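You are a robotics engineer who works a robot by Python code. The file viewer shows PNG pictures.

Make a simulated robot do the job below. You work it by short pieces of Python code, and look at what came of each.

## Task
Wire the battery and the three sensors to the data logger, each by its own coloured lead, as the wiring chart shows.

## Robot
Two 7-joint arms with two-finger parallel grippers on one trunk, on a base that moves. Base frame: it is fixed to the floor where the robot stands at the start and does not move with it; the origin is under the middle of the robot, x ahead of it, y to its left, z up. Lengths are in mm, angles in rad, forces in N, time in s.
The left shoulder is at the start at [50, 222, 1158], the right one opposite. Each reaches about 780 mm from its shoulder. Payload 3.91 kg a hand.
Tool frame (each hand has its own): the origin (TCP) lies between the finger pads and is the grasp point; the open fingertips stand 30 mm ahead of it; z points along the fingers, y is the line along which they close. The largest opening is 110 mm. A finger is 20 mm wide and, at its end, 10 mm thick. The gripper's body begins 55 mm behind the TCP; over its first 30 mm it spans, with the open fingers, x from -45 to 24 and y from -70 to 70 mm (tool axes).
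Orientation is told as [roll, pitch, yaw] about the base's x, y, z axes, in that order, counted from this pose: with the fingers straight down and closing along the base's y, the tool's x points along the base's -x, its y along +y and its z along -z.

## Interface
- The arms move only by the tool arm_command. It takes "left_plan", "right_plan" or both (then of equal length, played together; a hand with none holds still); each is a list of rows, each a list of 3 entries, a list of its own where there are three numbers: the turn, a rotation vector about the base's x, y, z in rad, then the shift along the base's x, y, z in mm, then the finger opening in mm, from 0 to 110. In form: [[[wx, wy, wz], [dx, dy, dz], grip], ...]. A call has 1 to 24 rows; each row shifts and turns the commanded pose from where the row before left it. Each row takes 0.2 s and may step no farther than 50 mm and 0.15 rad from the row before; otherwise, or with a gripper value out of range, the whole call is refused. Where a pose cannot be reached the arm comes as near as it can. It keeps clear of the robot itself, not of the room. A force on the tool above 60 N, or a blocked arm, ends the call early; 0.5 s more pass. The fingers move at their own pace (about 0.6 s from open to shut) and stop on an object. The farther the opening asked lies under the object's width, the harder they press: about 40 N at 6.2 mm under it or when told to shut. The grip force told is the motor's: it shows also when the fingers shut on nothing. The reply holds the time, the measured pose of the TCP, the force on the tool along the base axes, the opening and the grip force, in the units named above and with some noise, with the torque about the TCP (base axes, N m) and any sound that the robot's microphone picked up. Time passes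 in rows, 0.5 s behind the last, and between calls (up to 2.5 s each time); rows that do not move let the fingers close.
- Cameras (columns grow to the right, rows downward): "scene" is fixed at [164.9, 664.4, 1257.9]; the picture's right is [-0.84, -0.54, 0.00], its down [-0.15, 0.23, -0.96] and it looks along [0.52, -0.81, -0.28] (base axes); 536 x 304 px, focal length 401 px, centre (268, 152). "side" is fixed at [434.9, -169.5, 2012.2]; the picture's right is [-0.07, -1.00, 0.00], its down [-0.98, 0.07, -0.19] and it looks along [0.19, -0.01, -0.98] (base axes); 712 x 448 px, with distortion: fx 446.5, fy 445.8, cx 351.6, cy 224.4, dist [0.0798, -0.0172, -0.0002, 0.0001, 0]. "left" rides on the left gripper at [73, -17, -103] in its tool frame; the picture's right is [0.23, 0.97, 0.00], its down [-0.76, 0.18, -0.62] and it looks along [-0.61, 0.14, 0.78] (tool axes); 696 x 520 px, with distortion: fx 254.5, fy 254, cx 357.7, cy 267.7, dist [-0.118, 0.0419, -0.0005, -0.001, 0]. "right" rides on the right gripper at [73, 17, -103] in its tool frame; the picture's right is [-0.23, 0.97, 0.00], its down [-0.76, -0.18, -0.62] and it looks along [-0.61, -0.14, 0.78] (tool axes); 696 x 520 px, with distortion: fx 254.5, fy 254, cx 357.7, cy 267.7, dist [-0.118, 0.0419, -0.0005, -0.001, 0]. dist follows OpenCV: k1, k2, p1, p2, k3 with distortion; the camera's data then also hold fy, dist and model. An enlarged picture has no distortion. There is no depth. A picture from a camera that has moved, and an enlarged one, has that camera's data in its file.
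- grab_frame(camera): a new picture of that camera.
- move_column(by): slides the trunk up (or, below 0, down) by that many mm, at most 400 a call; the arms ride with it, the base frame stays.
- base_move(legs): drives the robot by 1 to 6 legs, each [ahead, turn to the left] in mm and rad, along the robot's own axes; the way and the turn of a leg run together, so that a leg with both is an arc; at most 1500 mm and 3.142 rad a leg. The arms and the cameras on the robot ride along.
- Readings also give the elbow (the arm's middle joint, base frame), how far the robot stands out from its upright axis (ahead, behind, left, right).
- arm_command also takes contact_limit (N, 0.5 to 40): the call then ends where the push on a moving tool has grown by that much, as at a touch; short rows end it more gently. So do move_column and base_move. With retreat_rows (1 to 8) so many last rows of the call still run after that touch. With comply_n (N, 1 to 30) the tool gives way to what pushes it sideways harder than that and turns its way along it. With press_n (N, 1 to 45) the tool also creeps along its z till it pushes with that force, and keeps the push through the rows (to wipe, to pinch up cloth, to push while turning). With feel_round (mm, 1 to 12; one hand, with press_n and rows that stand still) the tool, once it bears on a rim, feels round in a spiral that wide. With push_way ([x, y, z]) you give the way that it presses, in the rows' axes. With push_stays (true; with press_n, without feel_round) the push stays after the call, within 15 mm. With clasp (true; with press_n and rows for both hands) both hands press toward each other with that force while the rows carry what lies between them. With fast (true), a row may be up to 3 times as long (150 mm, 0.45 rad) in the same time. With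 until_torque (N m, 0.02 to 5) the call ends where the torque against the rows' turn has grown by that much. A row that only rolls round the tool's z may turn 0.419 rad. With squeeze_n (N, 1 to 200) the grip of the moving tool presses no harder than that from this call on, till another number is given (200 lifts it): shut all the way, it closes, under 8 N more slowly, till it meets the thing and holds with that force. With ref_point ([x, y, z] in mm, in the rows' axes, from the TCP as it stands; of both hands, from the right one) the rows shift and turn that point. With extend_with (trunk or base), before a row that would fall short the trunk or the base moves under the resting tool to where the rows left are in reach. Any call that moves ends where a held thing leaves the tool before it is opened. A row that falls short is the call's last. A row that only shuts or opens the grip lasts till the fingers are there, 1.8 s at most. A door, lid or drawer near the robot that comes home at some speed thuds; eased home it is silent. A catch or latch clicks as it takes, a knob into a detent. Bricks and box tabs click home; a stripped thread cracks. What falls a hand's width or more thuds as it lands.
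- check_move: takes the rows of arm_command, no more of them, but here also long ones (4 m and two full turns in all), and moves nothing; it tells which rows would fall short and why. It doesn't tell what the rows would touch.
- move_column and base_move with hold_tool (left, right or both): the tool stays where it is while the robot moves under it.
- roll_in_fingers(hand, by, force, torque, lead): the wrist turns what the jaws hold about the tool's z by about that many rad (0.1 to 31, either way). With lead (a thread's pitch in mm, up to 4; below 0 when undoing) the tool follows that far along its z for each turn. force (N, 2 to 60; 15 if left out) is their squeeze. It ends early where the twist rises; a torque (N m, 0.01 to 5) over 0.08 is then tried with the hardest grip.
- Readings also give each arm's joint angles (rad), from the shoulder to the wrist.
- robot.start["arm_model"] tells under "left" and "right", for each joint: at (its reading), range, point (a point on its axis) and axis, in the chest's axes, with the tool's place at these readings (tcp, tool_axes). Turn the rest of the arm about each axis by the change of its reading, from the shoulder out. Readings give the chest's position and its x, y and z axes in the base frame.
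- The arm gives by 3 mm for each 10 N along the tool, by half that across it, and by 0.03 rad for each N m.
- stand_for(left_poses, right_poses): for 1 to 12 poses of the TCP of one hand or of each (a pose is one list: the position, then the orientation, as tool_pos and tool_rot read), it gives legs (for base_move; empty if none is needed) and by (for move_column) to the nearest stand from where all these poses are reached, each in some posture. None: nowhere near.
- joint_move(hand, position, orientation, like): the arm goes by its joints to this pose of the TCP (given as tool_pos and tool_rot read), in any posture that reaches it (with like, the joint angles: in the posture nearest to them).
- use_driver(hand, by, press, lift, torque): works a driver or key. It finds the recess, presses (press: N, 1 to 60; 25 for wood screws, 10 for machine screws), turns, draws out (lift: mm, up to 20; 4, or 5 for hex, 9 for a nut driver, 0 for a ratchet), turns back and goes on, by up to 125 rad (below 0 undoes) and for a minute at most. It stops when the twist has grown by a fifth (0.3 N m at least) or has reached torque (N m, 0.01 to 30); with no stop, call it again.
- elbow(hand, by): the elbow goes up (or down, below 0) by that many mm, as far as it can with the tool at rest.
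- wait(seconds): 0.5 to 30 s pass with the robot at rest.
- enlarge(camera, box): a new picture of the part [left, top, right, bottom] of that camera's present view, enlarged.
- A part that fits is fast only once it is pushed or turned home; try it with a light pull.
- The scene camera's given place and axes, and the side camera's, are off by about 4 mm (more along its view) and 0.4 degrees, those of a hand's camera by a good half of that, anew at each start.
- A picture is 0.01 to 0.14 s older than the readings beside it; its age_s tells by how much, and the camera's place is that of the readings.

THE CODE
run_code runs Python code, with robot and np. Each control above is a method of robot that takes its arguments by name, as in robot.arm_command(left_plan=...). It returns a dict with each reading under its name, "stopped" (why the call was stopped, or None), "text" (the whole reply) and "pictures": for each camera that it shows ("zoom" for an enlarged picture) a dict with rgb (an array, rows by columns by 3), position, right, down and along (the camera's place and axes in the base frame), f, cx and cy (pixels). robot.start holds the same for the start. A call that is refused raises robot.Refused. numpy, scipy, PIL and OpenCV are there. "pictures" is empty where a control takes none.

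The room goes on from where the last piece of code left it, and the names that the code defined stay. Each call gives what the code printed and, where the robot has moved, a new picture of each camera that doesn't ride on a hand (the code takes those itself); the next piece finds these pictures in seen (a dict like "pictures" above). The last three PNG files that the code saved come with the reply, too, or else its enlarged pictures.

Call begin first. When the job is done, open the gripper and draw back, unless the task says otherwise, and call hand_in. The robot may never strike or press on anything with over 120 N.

Request:
begin()

```text
The code runs in /workdir/runs/start0.
t: 0.0
left_tool_pos: [401.6, 35.9, 1203.8]
left_tool_rot: [0.0, -0.002, 0.0]
left_wrist_force: [0.6, 0.0, -0.1]
left_moment: [-0.01, -0.01, 0.01]
left_opening: 109.9
left_grip_force: 0.1
left_joint angles: [2.213, 0.3, -1.644, 1.463, 2.171, -1.749, 1.196]
left_elbow: [281.1, 291.6, 1327.5]
right_tool_pos: [333.4, -325.2, 1244.7]
right_tool_rot: [0.0, 0.0, 0.0]
right_wrist_force: [0.0, 0.4, -0.3]
right_moment: [-0.04, 0.0, 0.03]
right_opening: 110.0
right_grip_force: 0.0
right_joint angles: [-0.079, 2.264, 0.56, 1.737, -0.789, 1.805, -2.646]
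right_elbow: [82.4, -443.1, 1352.4]
trunk travel left (down, up): [-400.0, 82.0]
robot x, y, heading: [0.3, 0.4, -0.002]
stands out: [447.0, 293.0, 352.0, 518.0]
chest position: [-0.8, 0.5, 1157.7]
chest axes: [[1.0, 0.0, 0.0], [0.0, 1.0, 0.0], [0.0, 0.0, 1.0]]
at 0 s; pictures: scene, side
```

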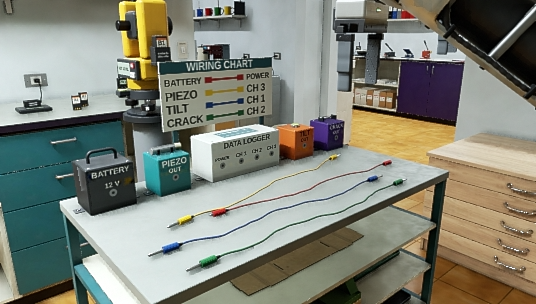

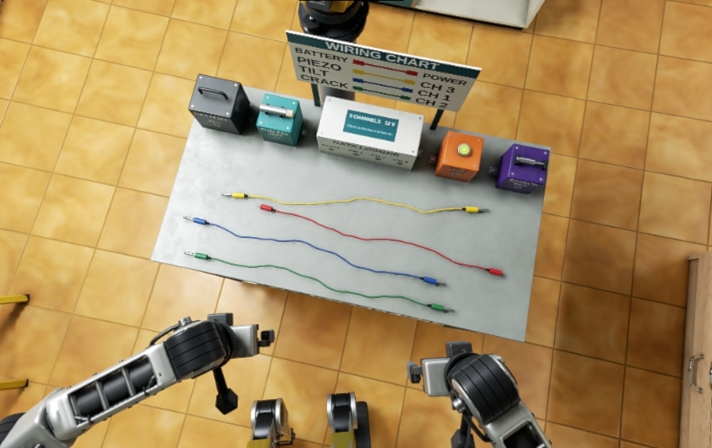

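```python
import numpy as np, cv2, os
from PIL import Image
print(robot.start.keys())
print(robot.start['text'][:3000])
print(robot.start['arm_model'])
for k,v in robot.start['pictures'].items():
    print(k,{a:b for a,b in v.items() if a!='rgb'})
r=robot.enlarge(camera='scene',box=[150,50,260,140])
r=robot.enlarge(camera='scene',box=[60,105,210,220])
r=robot.enlarge(camera='scene',box=[180,105,360,190])
```

```text
dict_keys(['stopped', 'text', 't', 'left_tool_pos', 'left_tool_rot', 'left_wrist_force', 'left_moment', 'left_opening', 'left_grip_force', 'left_joint angles', 'left_elbow', 'right_tool_pos', 'right_tool_rot', 'right_wrist_force', 'right_moment', 'right_opening', 'right_grip_force', 'right_joint angles', 'right_elbow', 'trunk travel left (down, up)', 'robot x, y, heading', 'stands out', 'chest position', 'chest axes', 'pictures', 'arm_model'])
t: 0.0
left_tool_pos: [401.6, 35.9, 1203.8]
left_tool_rot: [0.0, -0.002, 0.0]
left_wrist_force: [0.6, 0.0, -0.1]
left_moment: [-0.01, -0.01, 0.01]
left_opening: 109.9
left_grip_force: 0.1
left_joint angles: [2.213, 0.3, -1.644, 1.463, 2.171, -1.749, 1.196]
left_elbow: [281.1, 291.6, 1327.5]
right_tool_pos: [333.4, -325.2, 1244.7]
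right_tool_rot: [0.0, 0.0, 0.0]
right_wrist_force: [0.0, 0.4, -0.3]
right_moment: [-0.04, 0.0, 0.03]
right_opening: 110.0
right_grip_force: 0.0
right_joint angles: [-0.079, 2.264, 0.56, 1.737, -0.789, 1.805, -2.646]
right_elbow: [82.4, -443.1, 1352.4]
trunk travel left (down, up): [-400.0, 82.0]
robot x, y, heading: [0.3, 0.4, -0.002]
stands out: [447.0, 293.0, 352.0, 518.0]
chest position: [-0.8, 0.5, 1157.7]
chest axes: [[1.0, 0.0, 0.0], [0.0, 1.0, 0.0], [0.0, 0.0, 1.0]]
{'left': {'at': [2.21308, 0.30055, -1.6448, 1.46346, 2.17084, -1.74899, 1.19555], 'range': [[-1.15192, 2.96706], [-0.40143, 2.56563], [-2.56563, 2.56563], [0.03491, 2.51327], [-2.86234, 2.86234], [-2.00713, 2.00713], [-3.00197, 3.00197]], 'point': [[50.0, 157.8, 0.0], [50.0, 222.2, 0.0], [118.3, 248.7, 51.1], [283.2, 291.3, 172.6], [331.1, 214.9, 200.2], [401.8, 35.6, 235.1], [401.9, 35.6, 180.1]], 'axis': [[0.0, -1.0, 0.0], [-0.5991, 0.0, 0.8007], [-0.7648, -0.296, -0.5722], [0.5799, 0.0707, -0.8116], [-0.3611, 0.9153, -0.1783], [-0.9302, -0.3671, -0.0008], [-0.0011, 0.0006, 1.0]], 'slides': [False, False, False, False, False, False, False], 'tcp': [402.0, 35.5, 45.1], 'tool_axes': [[-1.0, -0.0006, -0.0011], [-0.0006, 1.0, -0.0006], [0.0011, -0.0006, -1.0]]}, 'right': {'at': [-0.07889, 2.26456, 0.56112, 1.73643, -0.78941, 1.80415, -2.64662], 'range': [[-1.15192, 2.96706], [-0.40143, 2.56563], [-2.56563, 2.56563], [0.03491, 2.51327], [-2.86234, 2.86234], [-2.00713, 2.00713], [-3.00197, 3.00197]], 'point': [[50.0, -157.8, 0.0], [50.0, -222.2, 0.0], [54.5, -290.9, 56.9], [82.5, -444.3, 196.5], [165.3, -415.7, 231.5], [332.9, -325.1, 276.9], [332.9, -325.1, 221.9]], 'axis': [[0.0, -1.0, 0.0], [-0.9969, 0.0, 0.0788], [0.0504, -0.7689, 0.6374], [-0.4792, 0.5414, 0.6909], [0.856, 0.4624, 0.2314], [-0.4754, 0.8798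, 0.0003], [0.0, 0.0003, -1.0]], 'slides': [False, False, False, False, False, False, False], 'tcp': [332.9, -325.1, 86.9], 'tool_axes': [[-1.0, -0.0005, 0.0], [-0.0005, 1.0, 0.0003], [0.0, 0.0003, -1.0]]}}
scene {'position': array([ 164.9,  664.4, 1257.9]), 'right': array([-0.8428, -0.5383,  0.    ]), 'down': array([-0.1488,  0.2329, -0.961 ]), 'along': array([ 0.5173, -0.8099, -0.2764]), 'f': 401.0, 'cx': 268.0, 'cy': 152.0, 'age_s': 0.108}
right {'position': array([ 259.6, -308.1, 1347. ]), 'right': array([0.2272, 0.9738, 0.0012]), 'down': array([ 0.7611, -0.1784,  0.6237]), 'along': array([ 0.6076, -0.1408, -0.7817]), 'f': 254.5, 'cx': 357.7, 'cy': 267.7, 'fy': 254.0, 'dist': array([-0.118 ,  0.0419, -0.0005, -0.001 ,  0.    ]), 'model': 'radial', 'age_s': 0.031}
left {'position': array([ 329.2,   19.6, 1307.8]), 'right': array([-0.2264,  0.974 , -0.0018]), 'down': array([0.7609, 0.1779, 0.624 ]), 'along': array([ 0.6082,  0.14  , -0.7814]), 'f': 254.5, 'cx': 357.7, 'cy': 267.7, 'fy': 254.0, 'dist': array([-0.118 ,  0.0419, -0.0005, -0.001 ,  0.    ]), 'model': 'radial', 'age_s': 0.045}
side {'position': array([ 434.9, -169.5, 2012.2]), 'right': array([-0.0715, -0.9974,  0.    ]), 'down': array([-0.9792,  0.0701, -0.1904]), 'along': array([ 0.1899, -0.0136, -0.9817]), 'f': 446.5, 'cx': 351.6, 'cy': 224.4, 'fy': 445.8, 'dist': array([ 0.0798, -0.0172, -0.0002,  0.0001,  0.    ]), 'model': 'radial', 'age_s': 0.089}
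at 0 s; pictures: 002_zoom.png, 003_zoom.png, 004_zoom.png
```

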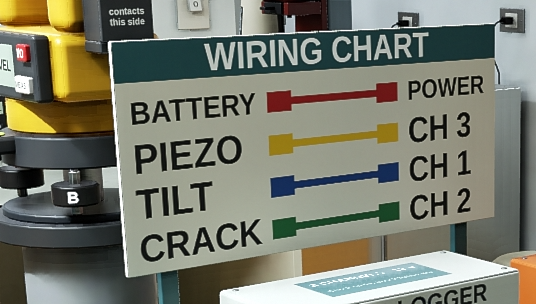

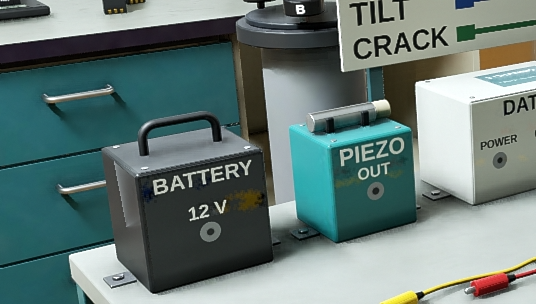

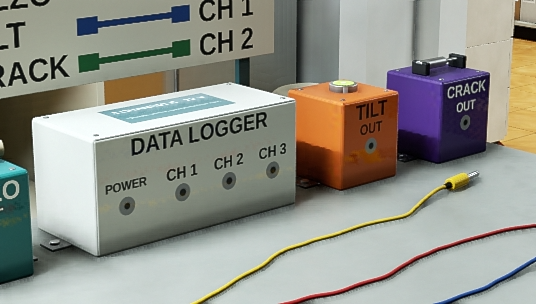

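```python
r=robot.enlarge(camera='side',box=[160,170,330,280])
r=robot.enlarge(camera='side',box=[380,190,560,330])
r=robot.enlarge(camera='side',box=[160,50,560,350])
```

```text
at 0 s; pictures: 005_zoom.png, 006_zoom.png, 007_zoom.png
```

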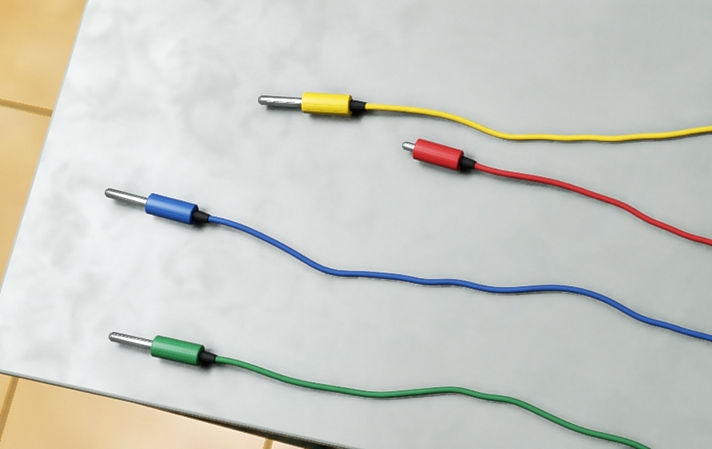

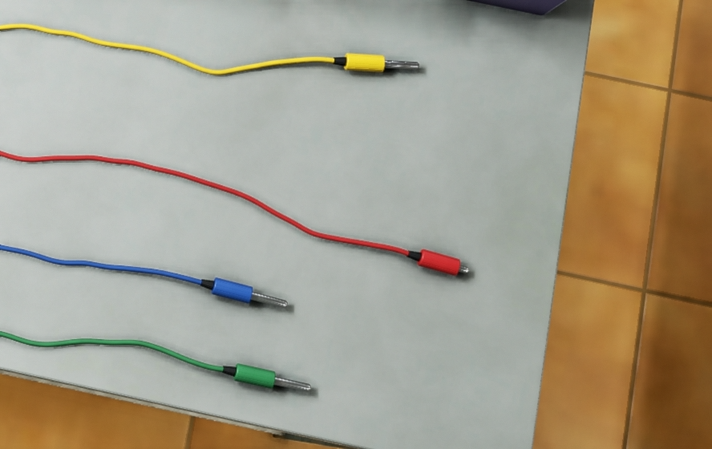

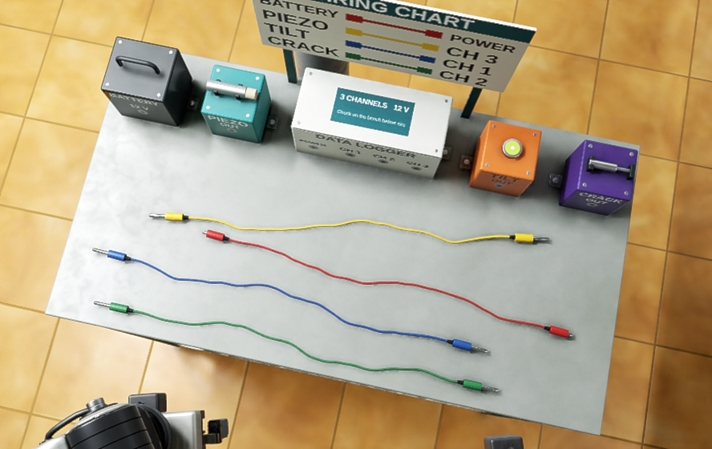

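```python
def save(p,name,scale=1):
    im=Image.fromarray(p['rgb'])
    if scale!=1: im=im.resize((int(im.width*scale),int(im.height*scale)),Image.LANCZOS)
    im.save(name)
a=robot.grab_frame(camera='left')['pictures']['left']; save(a,'l.png')
b=robot.grab_frame(camera='right')['pictures']['right']; save(b,'r.png')
r=robot.enlarge(camera='scene',box=[140,200,240,280]); save(r['pictures']['zoom'],'z.png')
```

```text
at 0 s; pictures: l.png, r.png, z.png
```

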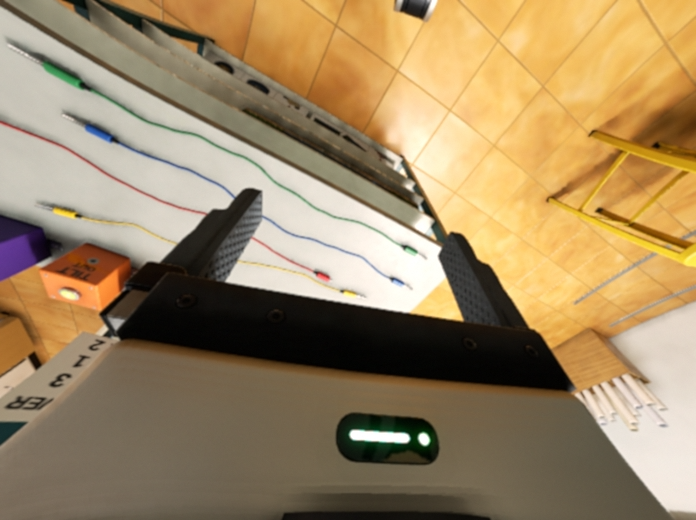

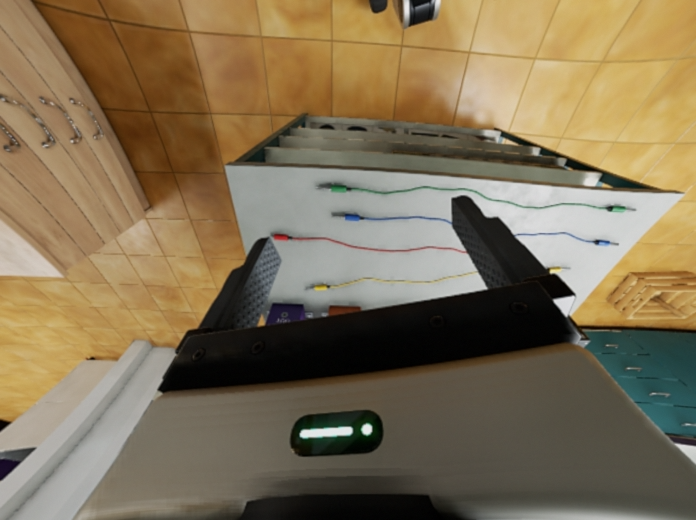

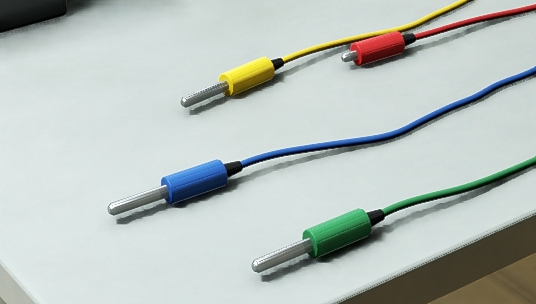

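```python
from scipy.spatial.transform import Rotation as Rot
from scipy.optimize import least_squares
np.set_printoptions(precision=2,suppress=True,linewidth=160)
def ray(p,u,v):
    K=np.array([[p['f'],0,p['cx']],[0,p.get('fy',p['f']),p['cy']],[0,0,1.]])
    d=p.get('dist',None)
    if d is not None:
        xy=cv2.undistortPointsIter(np.array([[[u,v]]],float),K,np.array(d,float),None,None,(cv2.TERM_CRITERIA_COUNT|cv2.TERM_CRITERIA_EPS,100,1e-10))[0,0]
    else: xy=np.array([(u-p['cx'])/p['f'],(v-p['cy'])/p.get('fy',p['f'])])
    r=xy[0]*np.array(p['right'])+xy[1]*np.array(p['down'])+np.array(p['along'])
    return np.array(p['position'],float),r/np.linalg.norm(r)
def proj(p,X):
    X=np.atleast_2d(X)-np.array(p['position'])
    c=np.stack([X@np.array(p['right']),X@np.array(p['down']),X@np.array(p['along'])],1)
    x=c[:,0]/c[:,2];y=c[:,1]/c[:,2]
    d=p.get('dist',None)
    if d is not None:
        k1,k2,p1,p2,k3=d; r2=x*x+y*y; s=1+k1*r2+k2*r2**2+k3*r2**3
        x,y=x*s+2*p1*x*y+p2*(r2+2*x*x), y*s+p1*(r2+2*y*y)+2*p2*x*y
    return np.stack([p['f']*x+p['cx'],p.get('fy',p['f'])*y+p['cy']],1).squeeze()
def tri(obs):
    A=np.zeros((3,3));b=np.zeros(3);R=[]
    for p,u,v in obs:
        o,d=ray(p,u,v);M=np.eye(3)-np.outer(d,d);A+=M;b+=M@o;R.append((o,M))
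    X=np.linalg.solve(A,b)
    return X,[round(float(np.linalg.norm(M@(X-o))),1) for o,M in R]
def onz(p,u,v,z):
    o,d=ray(p,u,v);return o+d*(z-o[2])/d[2]
def Z(cam,box): return robot.enlarge(camera=cam,box=box)['pictures']['zoom']
sA=Z('side',[160,170,330,280]); sB=Z('side',[380,190,560,330]); sC=Z('side',[160,50,560,350])
cA=Z('scene',[140,200,240,280]); cB=Z('scene',[60,105,210,220]); cC=Z('scene',[180,105,360,190])
S=robot.start['pictures']['side'];C=robot.start['pictures']['scene']
print({k:v for k,v in sA.items() if k!='rgb'})
print('Y tip',tri([(sA,259,100),(cA,182,103)]))
print('Y body',tri([(sA,327,104),(cA,247,76)]))
print('R body',tri([(sA,438,154),(cA,377,48)]))
print('B tip',tri([(sA,105,192),(cA,108,210)]))
print('B body',tri([(sA,171,208),(cA,195,181)]))
print('G tip',tri([(sA,109,336),(cA,252,267)]))
print('G body',tri([(sA,177,350),(cA,337,232)]))
print('bat',tri([(sC,142,113),(cB,210,232)]))
print('piezo',tri([(sC,229,132),(cB,375,191)]))
print('power',tri([(sC,315,149),(cC,127,206)]))
print('ch1',tri([(sC,350,156),(cC,183,192)]))
print('ch2',tri([(sC,383,162),(cC,229,181)]))
print('ch3',tri([(sC,417,168),(cC,273,169)]))
print('tilt',tri([(sC,503,189),(cC,371,146)]))
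print('crack',tri([(sC,592,208),(cC,465,122)]))
print('corner',tri([(S,151,260),(C,150,303)]))
print('corner',tri([(S,526,342),(C,448,172)]))
```

```text
{'position': array([ 434.9, -169.5, 2012.2]), 'right': array([-0.07, -1.  ,  0.  ]), 'down': array([-0.98,  0.07, -0.19]), 'along': array([ 0.19, -0.01, -0.98]), 'f': 1823.0, 'cx': 785.7, 'cy': 222.0, 'age_s': 0.089}
Y tip (array([752.68, 142.08, 880.02]), [5.7, 5.7])
Y body (array([746.55,  98.64, 880.18]), [6.0, 6.0])
R body (array([708.63,  29.37, 879.84]), [5.9, 5.9])
B tip (array([699.61, 240.43, 879.93]), [5.5, 5.5])
B body (array([685.63, 198.57, 879.82]), [6.2, 6.2])
G tip (array([607.59, 238.81, 879.46]), [5.1, 5.1])
G body (array([595.25, 196.41, 879.47]), [5.5, 5.5])
bat (array([924.69, 139.98, 918.98]), [5.9, 5.9])
piezo (array([877.81,  -8.42, 920.68]), [6.5, 6.5])
power (array([ 839.39, -151.75,  917.93]), [4.5, 4.5])
ch1 (array([ 820.59, -211.05,  919.4 ]), [6.0, 6.0])
ch2 (array([ 805.57, -266.36,  918.79]), [6.5, 6.5])
ch3 (array([ 790.16, -322.94,  919.62]), [6.9, 6.9])
tilt (array([ 747.01, -463.11,  917.18]), [3.1, 3.1])
crack (array([ 700.77, -607.76,  920.22]), [5.0, 5.0])
corner (array([597.67, 324.06, 871.72]), [3.2, 3.2])
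corner (array([ 328.34, -591.77,  865.21]), [4.5, 4.5])
at 0 s; pictures: 014_zoom.png, 015_zoom.png, 016_zoom.png
```

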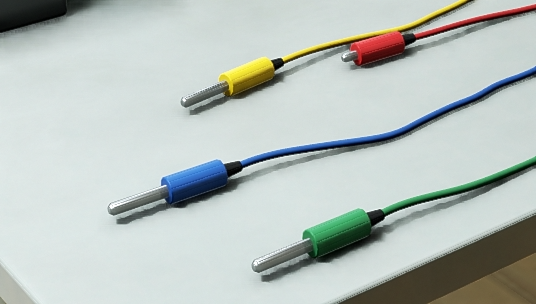

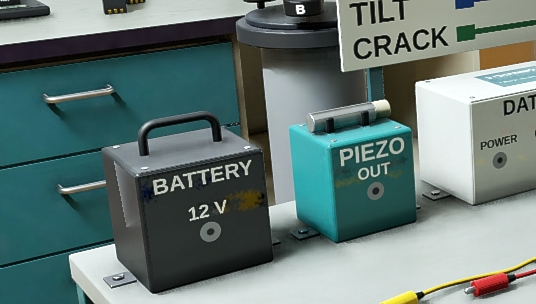

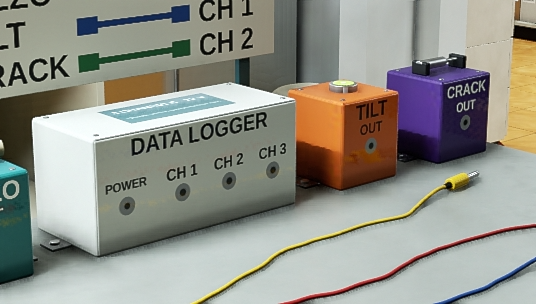

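```python
z=Z('side',[150,280,560,448]); save(z,'a.png')
z=Z('scene',[190,190,250,230]); save(z,'b.png')
z=Z('side',[305,85,425,180]); save(z,'c.png')
print('bat top FL',tri([(sC,104,84),(cB,137,172)]),'FR',tri([(sC,163,97),(cB,263,151)]))
print('logger top FL',tri([(sC,292,125),(cC,96,140)]),'FR',tri([(sC,440,156),(cC,296,101)]))
print('chart top', tri([(S,286,31),(C,158,62)]), tri([(S,481,68),(C,251,58)]))
```

```text
bat top FL (array([951.57, 183.  , 981.14]), [6.2, 6.2]) FR (array([919.34,  85.32, 979.98]), [9.5, 9.5])
logger top FL (array([ 852.69, -121.19,  987.59]), [8.8, 8.8]) FR (array([ 783.72, -353.06,  986.02]), [8.8, 8.8])
chart top (array([ 989.4 ,  -82.2 , 1196.98]), [5.8, 5.8]) (array([ 915.54, -449.98, 1185.05]), [23.5, 23.5])
at 0 s; pictures: a.png, b.png, c.png
```

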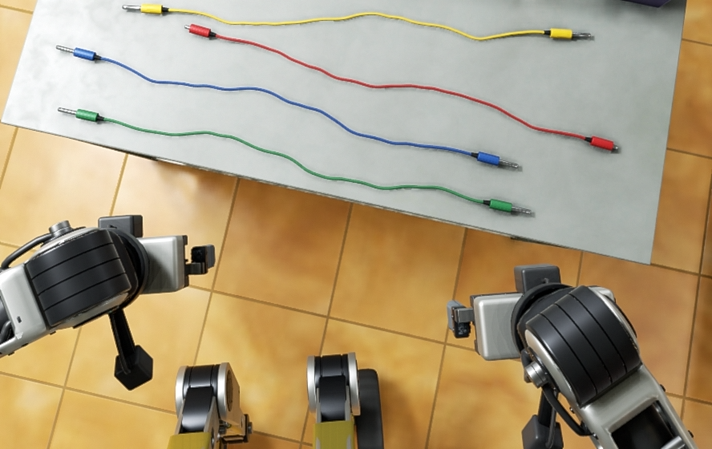

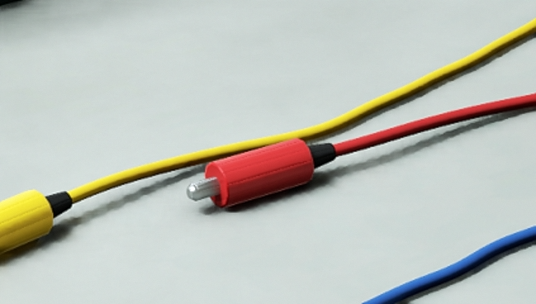

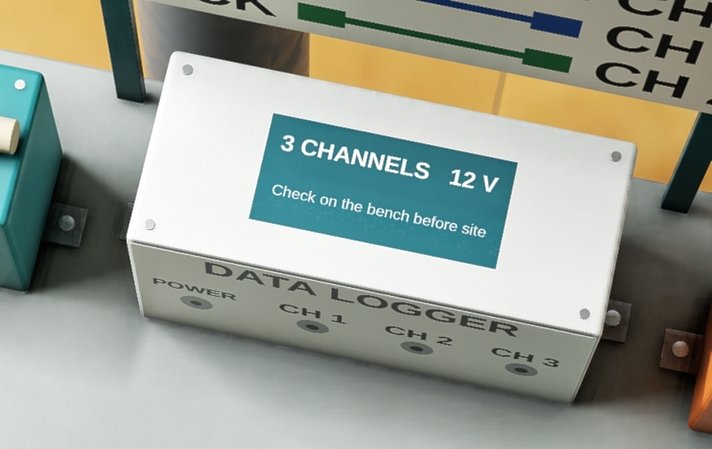

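```python
def show(r,keys=None):
    print('stopped:',r['stopped'])
    print(r['text'])
r=robot.base_move(legs=[[0,-0.29],[100,0]]); show(r)
z=Z('side',[180,230,500,448]); save(z,'a.png')
b=robot.grab_frame(camera='right')['pictures']['right']; save(b,'r.png')
a=robot.grab_frame(camera='left')['pictures']['left']; save(a,'l.png')
```

```text
stopped: None
t: 2.4
left_tool_pos: [492.6, -110.1, 1203.1]
left_tool_rot: [0.001, 0.0, -0.291]
left_wrist_force: [0.3, 0.0, 1.1]
left_moment: [-0.01, 0.0, -0.03]
left_opening: 109.9
left_grip_force: 0.0
left_joint angles: [2.213, 0.3, -1.644, 1.464, 2.171, -1.749, 1.197]
left_elbow: [451.9, 167.5, 1330.3]
right_tool_pos: [323.2, -438.2, 1244.6]
right_tool_rot: [-0.001, -0.001, -0.291]
right_wrist_force: [0.6, -0.1, 0.6]
right_moment: [0.0, -0.01, -0.01]
right_opening: 110.0
right_grip_force: 0.2
right_joint angles: [-0.08, 2.265, 0.56, 1.735, -0.791, 1.805, -2.648]
right_elbow: [49.5, -475.6, 1353.4]
trunk travel left (down, up): [-400.0, 82.0]
robot x, y, heading: [100.2, -27.7, -0.29]
stands out: [447.0, 293.0, 352.0, 518.0]
chest position: [97.7, -28.7, 1157.6]
chest axes: [[0.9575, -0.2883, -0.0006], [0.2883, 0.9575, 0.0], [0.0005, -0.0002, 1.0]]
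at 2 s; pictures: scene, side, a.png, r.png, l.png
```

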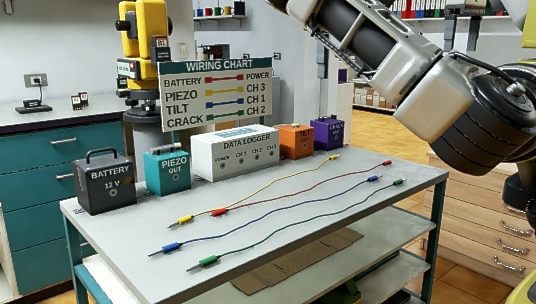

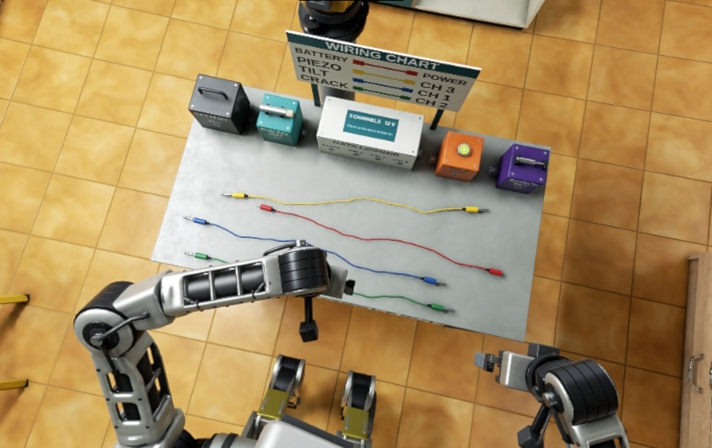

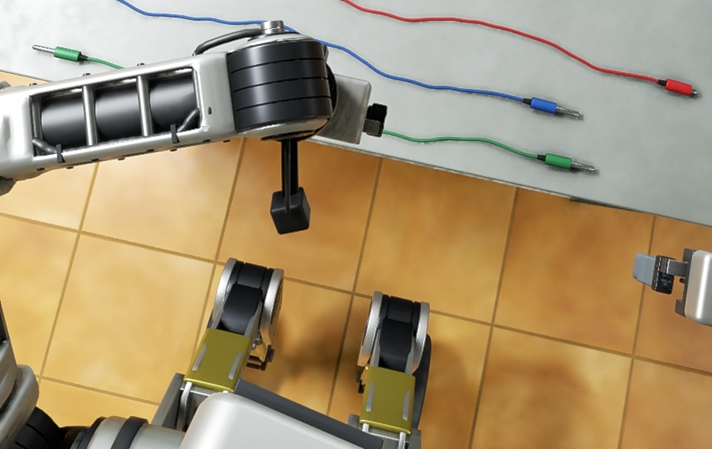

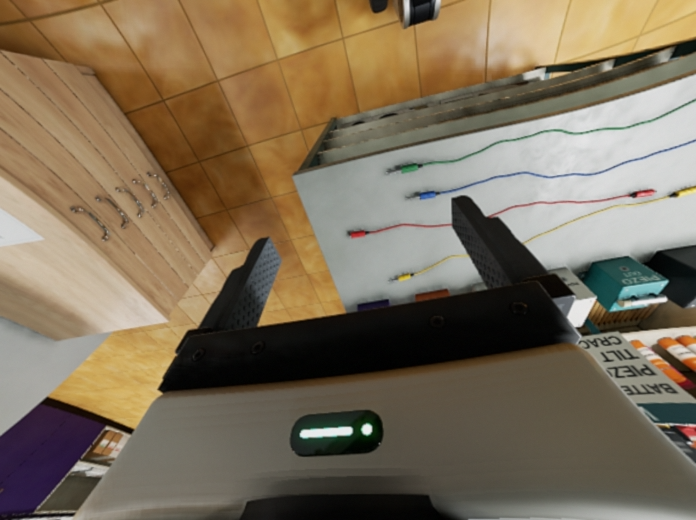

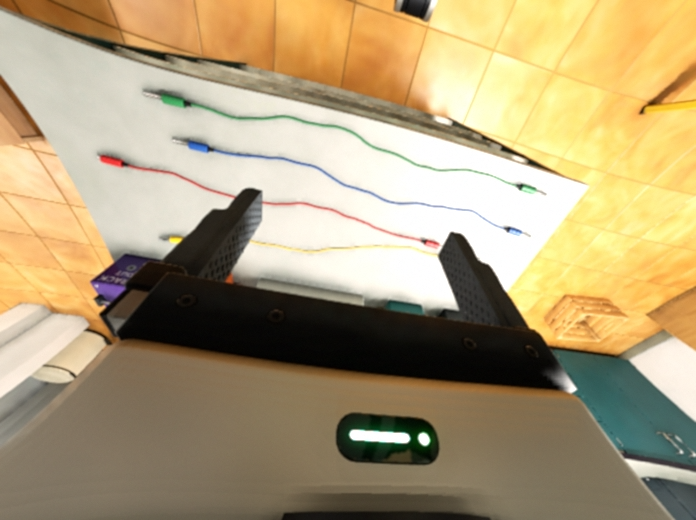

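```python
PSI=-0.29
N=np.array([np.cos(PSI),np.sin(PSI),0]);T=np.array([-np.sin(PSI),np.cos(PSI),0]);UP=np.array([0,0,1.])
def nt(X): X=np.array(X,float); return np.array([X@N,X@T,X[2]])
def xyz(n,t,z): return n*N+t*T+z*UP
X,e=tri([(z,402,298),(b,420,24)]);print('right knee',nt(X),e)
X,e=tri([(z,255,264),(a,413,15)]);print('left knee',nt(X),e)
X,e=tri([(z,402,298),(b,420,24)])
print('robot',nt([100.2,-27.7,0]))
for nm,u,v in [('edgeL',151,260),('edgeR',526,342)]: print(nm,nt(onz(S,u,v,870)))
print('G right',nt(tri([(z,557,161),(b,409,168),(a,173,101)])[0]),tri([(z,557,161),(b,409,168),(a,173,101)])[1])
print('B right',nt(tri([(z,543,105),(b,428,195),(a,198,146)])[0]),tri([(z,543,105),(b,428,195),(a,198,146)])[1])
print('R right',nt(tri([(z,678,88),(b,358,234),(a,112,161)])[0]),tri([(z,678,88),(b,358,234),(a,112,161)])[1])
z2=Z('right',[330,0,510,135]); save(z2,'a.png')
z2=Z('scene',[380,150,536,304]); save(z2,'b.png')
```

```text
right knee [ 278.74 -117.29  446.16] [3.0, 3.0]
left knee [279.58 121.22 481.02] [0.9, 0.9]
robot [103.94   2.11   0.  ]
edgeL [481.89 485.1  870.  ]
edgeR [ 487.75 -469.1   870.  ]
G right [ 519.87 -246.89  872.5 ] [3.6, 2.1, 2.7]
B right [ 580.72 -217.46  872.91] [3.6, 1.1, 3.7]
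R right [ 636.33 -372.43  874.  ] [2.9, 0.9, 3.3]
at 2 s; pictures: a.png, b.png
```

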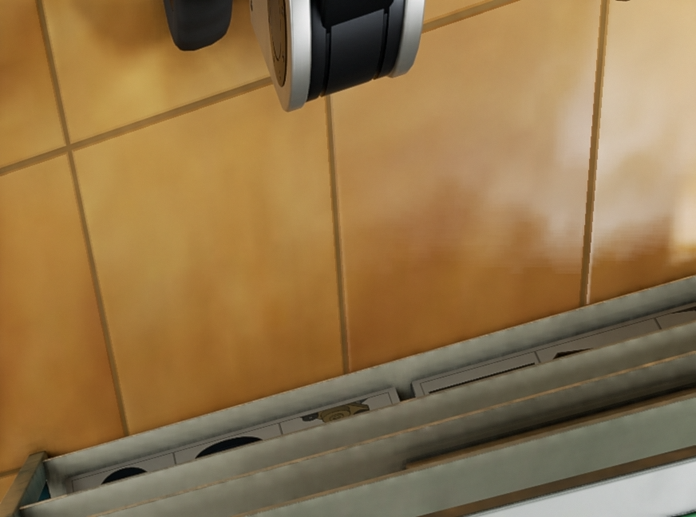

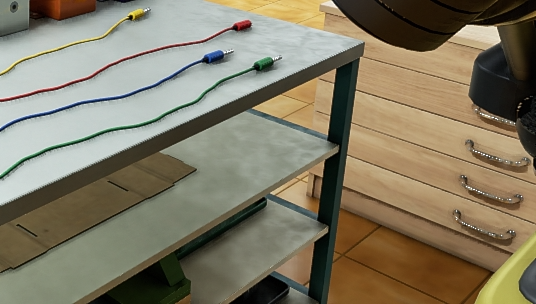

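```python
R0=np.diag([-1.,1,-1])
def Rm(rpy): return Rot.from_euler('xyz',rpy).as_matrix()@R0
def rpy(R): return Rot.from_matrix(R@R0).as_euler('xyz')
TH=np.radians(20)
def ori(yawrel,th=TH): return [0,-th,PSI+yawrel]
def tcp_for(P,yawrel,th=TH):
    return np.array(P)-Rm(ori(yawrel,th))[:,2]*24/np.cos(th)
Lp=[(670,231,874,1.4),(687,309,874,1.7),(600,387,874,1.5),(513,359,874,1.57),(828,399,915,0),(828,244,915,0),(828,33,915,0),(828,-24,915,0)]
Rp=[(636,-372,874,-1.57),(780,-290,874,-1.3),(580,-217,874,-1.57),(520,-247,874,-1.57),(828,95,915,0),(828,-82,915,0),(828,-229,915,0),(828,-381,915,0)]
mk=lambda L:[[*map(float,tcp_for(xyz(*p[:3]),p[3])),*ori(p[3])] for p in L]
r=robot.stand_for(left_poses=mk(Lp),right_poses=mk(Rp)); print(r['text'])
z2=Z('scene',[300,0,400,100]); save(z2,'b.png')
```

```text
legs: None
by: None
at 2 s; pictures: scene, side, b.png
```

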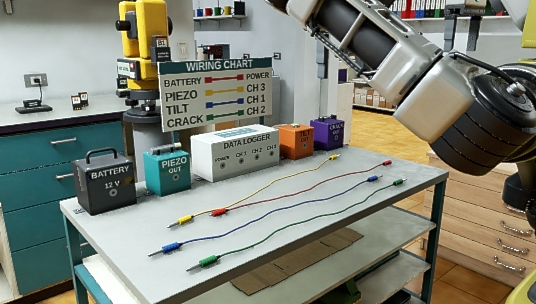

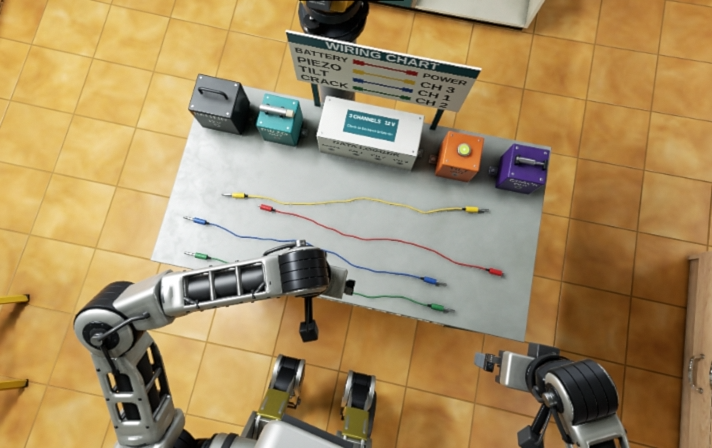

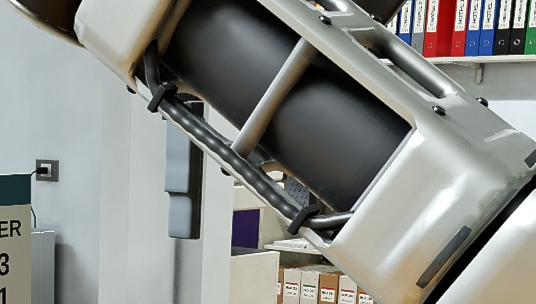

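```python
AM=robot.start['arm_model']
def fk(hand,q,full=False):
    m=AM[hand];R=np.eye(3);p=np.zeros(3);pts=[];axs=[]
    for i in range(7):
        a=np.array(m['axis'][i]);a=a/np.linalg.norm(a);c=np.array(m['point'][i])
        pts.append(R@c+p);axs.append(R@a)
        Ri=Rot.from_rotvec(a*(q[i]-m['at'][i])).as_matrix()
        p=p+R@(c-Ri@c);R=R@Ri
    P=R@np.array(m['tcp'])+p;Rt=R@np.array(m['tool_axes']).T
    return (P,Rt,np.array(pts),np.array(axs)) if full else (P,Rt)
def ik(hand,P,R,q0,margin=0.05,w=0.01):
    rg=np.array(AM[hand]['range']);lo=rg[:,0]+margin;hi=rg[:,1]-margin
    q0=np.clip(q0,lo+1e-4,hi-1e-4)
    def f(q):
        p,r=fk(hand,q);return np.r_[(p-P)/100,Rot.from_matrix(r@R.T).as_rotvec()*2,w*(q-q0)]
    s=least_squares(f,q0,bounds=(lo,hi),max_nfev=60)
    p,r=fk(hand,s.x);return s.x,np.linalg.norm(p-P),np.linalg.norm(Rot.from_matrix(r@R.T).as_rotvec())
qL=np.array(robot.start['left_joint angles']);qR=np.array(robot.start['right_joint angles'])
RzP=Rot.from_euler('z',PSI).as_matrix()
def tochest(P,R,d,tt=2,zc=1157.6): return RzP.T@(P-xyz(d,tt,zc)),RzP.T@R
for hand,L,q in [('left',Lp,qL),('right',Rp,qR)]:
    for p in L:
        P,R=tochest(tcp_for(xyz(*p[:3]),p[3]),Rm(ori(p[3])),215)
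        s,e,er=ik(hand,P,R,q)
        pts=fk(hand,s,True)[2]
        print(hand,p,s,round(e,1),round(er,3),'elbow',pts[3].round(0),'wristdist',np.linalg.norm(pts[5]-pts[1]).round(0))
```

```text
left (670, 231, 874, 1.4) [ 1.77  0.6  -2.11  1.75  1.46 -1.41  2.54] 0.0 0.0 elbow [302. 377.  41.] wristdist 406.0
left (687, 309, 874, 1.7) [ 1.79  0.71 -2.17  1.59  1.53 -1.41  2.55] 0.0 0.0 elbow [283. 404.  41.] wristdist 439.0
left (600, 387, 874, 1.5) [ 1.79  1.19 -2.12  2.    1.24 -1.47  2.36] 0.0 0.0 elbow [177. 492.  18.] wristdist 351.0
left (513, 359, 874, 1.57) [ 1.75  1.33 -2.11  2.33  1.17 -1.58  2.62] 0.0 0.0 elbow [138. 507.   6.] wristdist 268.0
left (828, 399, 915, 0) [ 1.69  0.85 -1.96  1.09  1.7  -1.01  0.23] 0.0 0.0 elbow [259. 434.  18.] wristdist 521.0
left (828, 244, 915, 0) [ 1.74  0.63 -2.    1.29  1.57 -1.02  0.69] 0.0 0.0 elbow [299. 383.  34.] wristdist 491.0
left (828, 33, 915, 0) [ 1.71  0.1  -2.    1.05  1.61 -1.08  0.99] 0.0 0.0 elbow [346. 233.  34.] wristdist 527.0
left (828, -24, 915, 0) [ 1.68 -0.09 -2.01  0.85  1.66 -1.11  0.97] 0.0 0.0 elbow [344. 176.  24.] wristdist 550.0
right (636, -372, 874, -1.57) [-0.95  2.41  0.38  1.84 -1.52  1.03 -0.71] 0.0 0.0 elbow [ 245. -416.  116.] wristdist 388.0
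right (780, -290, 874, -1.3) [-1.1   2.52  0.64  1.56 -1.49  0.96 -1.04] 44.1 0.172 elbow [ 279. -387.   98.] wristdist 444.0
right (580, -217, 874, -1.57) [-1.1   2.52  0.75  2.12 -1.59  1.22 -0.22] 13.3 0.059 elbow [ 279. -386.  100.] wristdist 321.0
right (520, -247, 874, -1.57) [-1.05  2.51  0.63  2.32 -1.67  1.2  -0.05] 0.0 0.0 elbow [ 271. -390.  110.] wristdist 272.0
right (828, 95, 915, 0) [-1.1   2.52  0.98  1.9  -1.72  0.55 -1.83] 202.0 0.498 elbow [ 279. -383.  103.] wristdist 374.0
right (828, -82, 915, 0) [-1.1   2.52  0.86  1.74 -1.61  0.66 -2.04] 94.6 0.274 elbow [ 279. -384.  101.] wristdist 409.0
right (828, -229, 915, 0) [-1.1   2.52  0.71  1.51 -1.39  0.7  -2.37] 31.6 0.098 elbow [ 279. -386.   99.] wristdist 454.0
right (828, -381, 915, 0) [-1.1   2.51  0.44  1.19 -0.9   0.68 -2.95] 4.8 0.029 elbow [ 277. -391.   95.] wristdist 508.0
at 2 s; pictures: none, as the robot has not moved
```

```python
rng=np.random.default_rng(0)
rg=np.array(AM['right']['range'])
P,R=tochest(tcp_for(xyz(700,-280,1000),-0.7),Rm(ori(-0.7)),215)
sols=[]
for i in range(25):
    q0=rng.uniform(rg[:,0],rg[:,1]); q0[0]=1.7;q0[1]=0.7
    s,e,er=ik('right',P,R,q0)
    if e<1 and er<0.01: print(s,fk('right',s,True)[2][3].round(0))
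```

```text
[ 2.38  0.69 -2.52  1.86  1.71 -1.11  1.63] [ 225. -402.  161.]
[ 1.21  0.84 -0.94  1.86 -2.09  1.96 -1.67] [ 250. -434.  -64.]
[-0.7   2.52  0.54  1.86  1.77 -1.03  1.61] [ 223. -388.  177.]
[ 1.47  0.93 -1.29  1.86 -1.93  1.78 -1.59] [ 244. -448.  -14.]
[ 1.97  0.91 -1.93  1.86 -1.7   1.48 -1.51] [ 234. -446.   70.]
[ 2.38  0.69 -2.52  1.86 -1.43  1.11 -1.51] [ 225. -402.  161.]
[ 1.92  0.92 -1.86  1.86 -1.73  1.52 -1.52] [ 235. -448.   61.]
[ 1.21  0.84 -0.95  1.86  1.05 -1.96  1.47] [ 250. -434.  -64.]
[ 1.21  0.84 -0.95  1.86  1.05 -1.96  1.47] [ 250. -434.  -64.]
[-0.7   2.52  0.54  1.86 -1.37  1.03 -1.53] [ 223. -388.  177.]
[ 2.14  0.86 -2.16  1.86  1.53 -1.36  1.64] [ 230. -436.  103.]
[ 1.61  0.94 -1.48  1.86 -1.86  1.7  -1.56] [ 241. -451.   10.]
[ 1.21  0.84 -0.95  1.86  1.05 -1.96  1.47] [ 250. -434.  -64.]
at 2 s; pictures: none, as the robot has not moved
```

```python
for q in ([1.9,0.9,-1.95,1.86,-1.7,1.48,-1.5],[1.9,0.9,-1.95,1.86,1.44,-1.48,1.6]):
  print()
  for p in Rp:
    P,R=tochest(tcp_for(xyz(*p[:3]),p[3]),Rm(ori(p[3])),215)
    s,e,er=ik('right',P,R,np.array(q))
    pts=fk('right',s,True)[2]
    print(p,s,round(e,1),round(er,3),'elbow',pts[3].round(0),'wristdist',np.linalg.norm(pts[5]-pts[1]).round(0))
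```

```text
(636, -372, 874, -1.57) [ 1.74  1.06 -2.06  1.84 -1.83  1.47 -0.75] 0.0 0.0 elbow [ 211. -473.   18.] wristdist 388.0
(780, -290, 874, -1.3) [ 1.63  0.56 -1.97  1.23 -1.73  1.38 -1.13] 0.0 0.0 elbow [ 312. -365.    8.] wristdist 502.0
(580, -217, 874, -1.57) [ 1.69  0.72 -2.    2.07 -1.74  1.56 -0.21] 0.0 0.0 elbow [ 286. -404.   19.] wristdist 334.0
(520, -247, 874, -1.57) [ 1.68  0.89 -2.03  2.32 -1.82  1.6  -0.12] 0.0 0.0 elbow [ 250. -443.   13.] wristdist 272.0
(828, 95, 915, 0) [ 1.49 -0.35 -1.59  0.44 -1.87  1.26 -2.3 ] 1.8 0.008 elbow [ 322. -101.  -22.] wristdist 580.0
(828, -82, 915, 0) [ 1.65  0.28 -1.85  1.17 -1.69  1.15 -2.19] 0.0 0.0 elbow [ 341. -286.   16.] wristdist 510.0
(828, -229, 915, 0) [ 1.67  0.63 -1.87  1.3  -1.66  1.08 -2.42] 0.0 0.0 elbow [ 301. -383.   18.] wristdist 491.0
(828, -381, 915, 0) [ 1.63  0.86 -1.83  1.13 -1.54  1.06 -2.86] 0.0 0.0 elbow [ 259. -435.    7.] wristdist 517.0

(636, -372, 874, -1.57) [ 1.74  1.06 -2.05  1.84  1.31 -1.47  2.39] 0.0 0.0 elbow [ 211. -473.   17.] wristdist 388.0
(780, -290, 874, -1.3) [ 1.63  0.56 -1.97  1.23  1.41 -1.38  2.01] 0.0 0.0 elbow [ 312. -365.    8.] wristdist 502.0
(580, -217, 874, -1.57) [ 1.68  0.72 -1.99  2.07  1.4  -1.56  2.93] 0.0 0.0 elbow [ 286. -404.   19.] wristdist 334.0
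(520, -247, 874, -1.57) [ 1.34  0.95 -1.65  2.32  1.22 -1.81  2.95] 0.0 0.0 elbow [ 234. -453.  -45.] wristdist 272.0
(828, 95, 915, 0) [ 1.49 -0.35 -1.59  0.44  1.27 -1.26  0.84] 1.8 0.008 elbow [ 322. -101.  -22.] wristdist 580.0
(828, -82, 915, 0) [ 1.65  0.28 -1.85  1.17  1.45 -1.15  0.96] 0.0 0.0 elbow [ 341. -286.   16.] wristdist 510.0
(828, -229, 915, 0) [ 1.67  0.63 -1.87  1.3   1.48 -1.09  0.72] 0.0 0.0 elbow [ 301. -383.   18.] wristdist 491.0
(828, -381, 915, 0) [ 1.63  0.86 -1.83  1.13  1.6  -1.06  0.29] 0.0 0.0 elbow [ 259. -435.    7.] wristdist 517.0
at 2 s; pictures: none, as the robot has not moved
```

```python
ST={}
def upd(r):
    for k,v in r.items():
        if k not in('pictures','text'): ST[k]=v
    return r
def brief(r,hands=('left','right')):
    upd(r)
    print('t',r['t'],'stopped:',r['stopped'])
    for h in hands:
        if h+'_tool_pos' in r:
            F=np.array(r[h+'_wrist_force'])
            print(' ',h,'ntz',nt(r[h+'_tool_pos']),'rot',np.round(np.array(r[h+'_tool_rot'])-[0,0,PSI],3).tolist(),'F',nt(F),'M',nt(r[h+'_moment']),'open',r[h+'_opening'],'gf',r[h+'_grip_force'],'q',np.array(r[h+'_joint angles']))
    known=('t:','left_','right_','trunk travel','robot x','stands out','chest')
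    ex=[l for l in r['text'].split('\n') if not l.startswith(known)]
    if ex: print('  ',ex)
try:
    r=robot.joint_move(hand='right',position=list(map(float,xyz(480,-330,1200))),orientation=ori(-0.3,0.1),like=[1.9,0.9,-1.95,1.86,-1.7,1.48,-1.9])
    brief(r)
except robot.Refused as e: print('refused',e)
```

```text
t 7.5 stopped: None
  left ntz [ 503.61   35.39 1203.2 ] rot [0.001, -0.002, -0.001] F [0.09 0.76 0.2 ] M [ 0.02 -0.02 -0.01] open 109.9 gf 0.0 q [ 2.21  0.3  -1.65  1.47  2.17 -1.75  1.2 ]
  right ntz [ 480.03 -330.43 1201.6 ] rot [-0.001, -0.102, -0.297] F [0.65 0.61 0.  ] M [0.03 0.04 0.03] open 110.0 gf 0.1 q [ 2.33  1.12 -1.72  1.78 -1.21  1.97 -2.15]
at 8 s; pictures: scene, side
```

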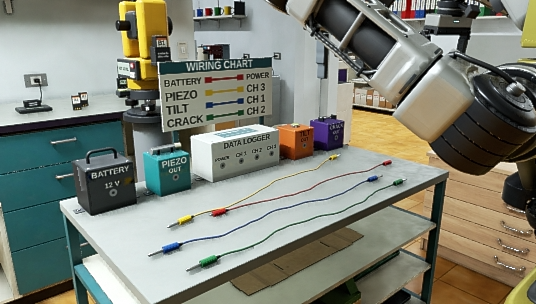

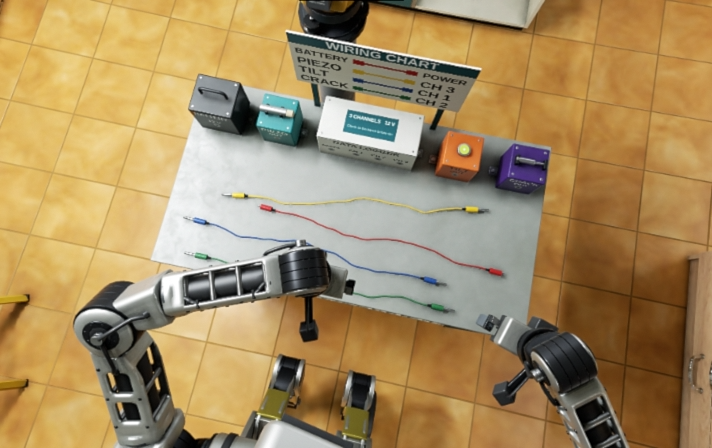

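```python
GRIP={'left':110,'right':110}
def pose(h): return np.array(ST[h+'_tool_pos'],float),Rm(ST[h+'_tool_rot'])
def rows_to(h,P=None,o=None,grip=None,step=40,rstep=0.12,start=None,nmin=1):
    p0,r0=start if start is not None else pose(h)
    P=p0 if P is None else np.array(P,float)
    R=r0 if o is None else (Rm(o) if np.ndim(o)==1 else o)
    w=Rot.from_matrix(R@r0.T).as_rotvec();d=P-p0
    n=int(max(nmin,np.ceil(np.linalg.norm(d)/step),np.ceil(np.linalg.norm(w)/rstep)))
    g=GRIP[h] if grip is None else grip
    return [[(w/n).tolist(),(d/n).tolist(),float(g)] for _ in range(n)]
def run(h,rows,quiet=False,**kw):
    r=None
    for i in range(0,len(rows),24):
        r=robot.arm_command(**{h+'_plan':rows[i:i+24]},**kw);upd(r)
        GRIP[h]=rows[min(i+23,len(rows)-1)][2]
        if r['stopped']: break
    if not quiet or r['stopped']: brief(r,[h])
    return r
def move(h,P=None,o=None,grip=None,step=40,rstep=0.12,quiet=False,still=0,**kw):
    rows=rows_to(h,P,o,grip,step,rstep)
    rows+=[[[0,0,0],[0,0,0],rows[-1][2]]]*still
    return run(h,rows,quiet,**kw)
def G(cam): 
    r=robot.grab_frame(camera=cam); return r['pictures'][cam]
r=robot.base_move(legs=[[110,0]]); brief(r); print(nt([*r['robot x, y, heading'][:2],0]),r['robot x, y, heading'])
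move('left',xyz(680,250,1060),ori(0,np.radians(30)))
move('right',xyz(680,-250,1060),ori(0,np.radians(30)))
a=G('left');b=G('right');save(a,'l.png');save(b,'r.png')
```

```text
t 12.3 stopped: stopped in leg 1: the robot was blocked (the scanner: something stands in the base's way); the commanded pose is now the measured one
  left ntz [ 592.07   35.17 1203.2 ] rot [0.001, -0.002, -0.001] F [-0.11  0.38  0.1 ] M [ 0.02  0.02 -0.01] open 109.9 gf 0.1 q [ 2.21  0.3  -1.64  1.46  2.17 -1.75  1.2 ]
  right ntz [ 569.92 -330.22 1200.6 ] rot [-0.001, -0.1, -0.299] F [-1.13  0.29 -0.4 ] M [0.04 0.   0.01] open 110.0 gf 0.0 q [ 2.33  1.12 -1.72  1.78 -1.21  1.97 -2.15]
   ['stops so far: 1', "stopped in leg 1: the robot was blocked (the scanner: something stands in the base's way); the commanded pose is now the measured one"]
[191.13   0.16   0.  ] [183.2, -54.5, -0.293]
t 14.3 stopped: None
  left ntz [ 678.41  244.5  1058.7 ] rot [0.003, -0.521, 0.0] F [0.24 0.59 0.5 ] M [-0.01  0.03 -0.01] open 109.9 gf 0.0 q [ 2.04  1.02 -1.91  2.    1.37 -1.24  1.02]
   ["left joints allow a turn about the tool's z of: [4.014, -1.92]", 'stops so far: 1']
t 15.8 stopped: None
  right ntz [ 678.24 -251.14 1060.3 ] rot [-0.003, -0.52, 0.004] F [-0.41 -0.02  0.1 ] M [-0.01 -0.    0.01] open 110.0 gf 0.0 q [ 1.97  1.04 -1.83  2.   -1.78  1.27 -2.15]
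   ["right joints allow a turn about the tool's z of: [5.236, -0.873]", 'stops so far: 1']
at 16 s; pictures: scene, side, l.png, r.png
```

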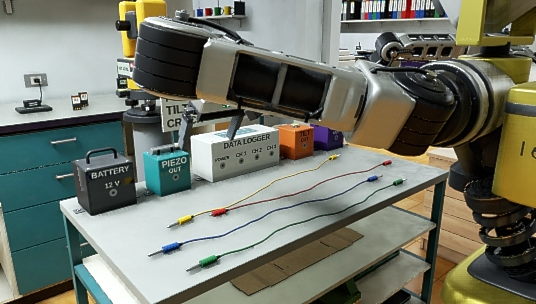

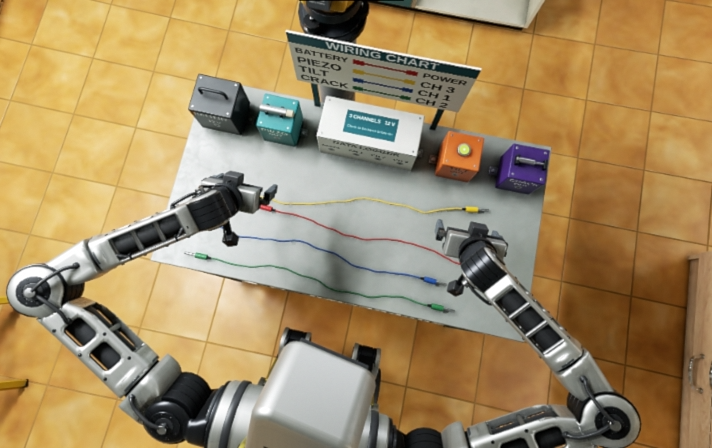

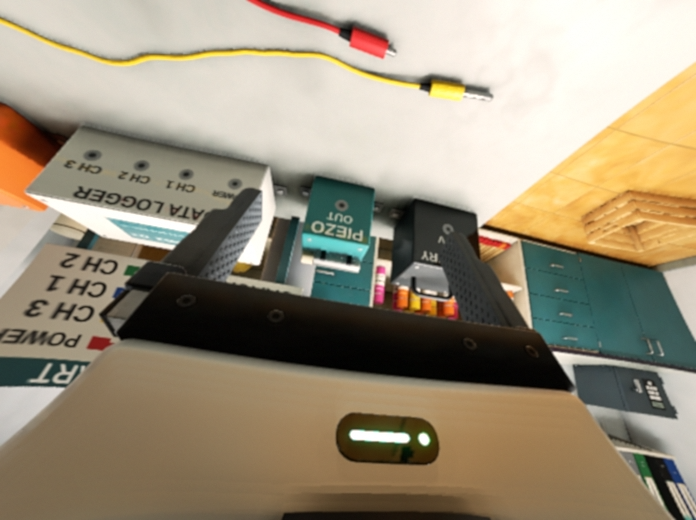

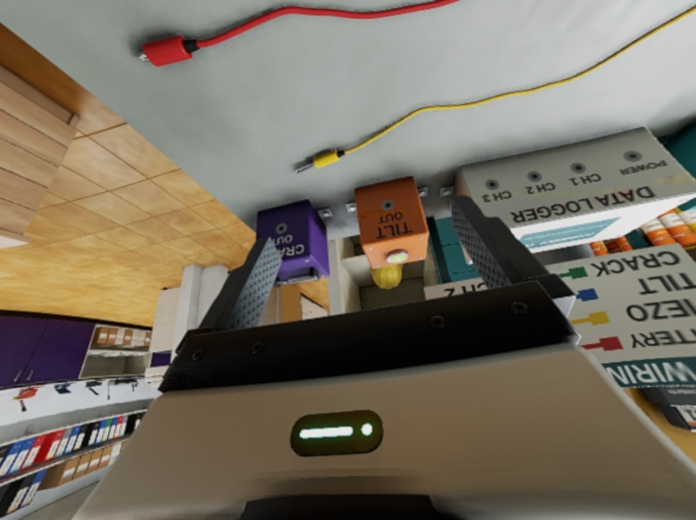

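```python
SOCK={'bat':xyz(845,399,915),'piezo':xyz(843,244,915),'power':xyz(846,95,915),'ch1':xyz(846,33,915),'ch2':xyz(846,-24,915),'ch3':xyz(846,-82,915),'tilt':xyz(846,-229,915),'crack':xyz(845,-381,915)}
def Zat(cam,p,X,hw=58):
    u,v=proj(p,X);hh=hw*520/696
    W,H=p['rgb'].shape[1],p['rgb'].shape[0]
    u=np.clip(u,hw,W-hw);v=np.clip(v,hh,H-hh)
    return Z(cam,[float(u-hw),float(v-hh),float(u+hw),float(v+hh)])
def mark(p,Xs,name=None,col=(255,0,255)):
    im=p['rgb'].copy()
    for X in Xs:
        u,v=proj(p,X); cv2.drawMarker(im,(int(round(u)),int(round(v))),col,cv2.MARKER_CROSS,10,1)
    if name: Image.fromarray(im).save(name)
    return im
r=robot.wait(seconds=0.5);brief(r)
a=G('left');b=G('right')
z1=Zat('left',a,SOCK['piezo']);mark(z1,[SOCK['piezo']],'a.png')
z2=Zat('right',b,SOCK['ch2']);mark(z2,SOCK.values(),'b.png')
z3=Z('left',[335,15,505,115]);save(z3,'c.png')
print({k:v for k,v in z2.items() if k!='rgb'})
```

```text
t 16.3 stopped: None
  left ntz [ 679.26  246.22 1056.9 ] rot [0.001, -0.521, 0.001] F [0.57 0.17 0.1 ] M [ 0.03 -0.01 -0.02] open 109.9 gf 0.0 q [ 2.03  1.02 -1.91  2.    1.37 -1.23  1.02]
  right ntz [ 678.24 -251.14 1060.7 ] rot [-0.004, -0.522, 0.002] F [-0.79  0.18 -0.3 ] M [ 0.01 -0.01  0.07] open 110.0 gf 0.1 q [ 1.97  1.04 -1.83  2.   -1.78  1.27 -2.15]
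   ['stops so far: 1']
{'position': array([ 473.5, -385.2, 1112.6]), 'right': array([0.46, 0.88, 0.11]), 'down': array([ 0.28, -0.27,  0.92]), 'along': array([ 0.84, -0.4 , -0.37]), 'f': 1319.0, 'cx': -683.6, 'cy': 783.9, 'age_s': 0.024}
at 16 s; pictures: scene, side, a.png, b.png, c.png
```

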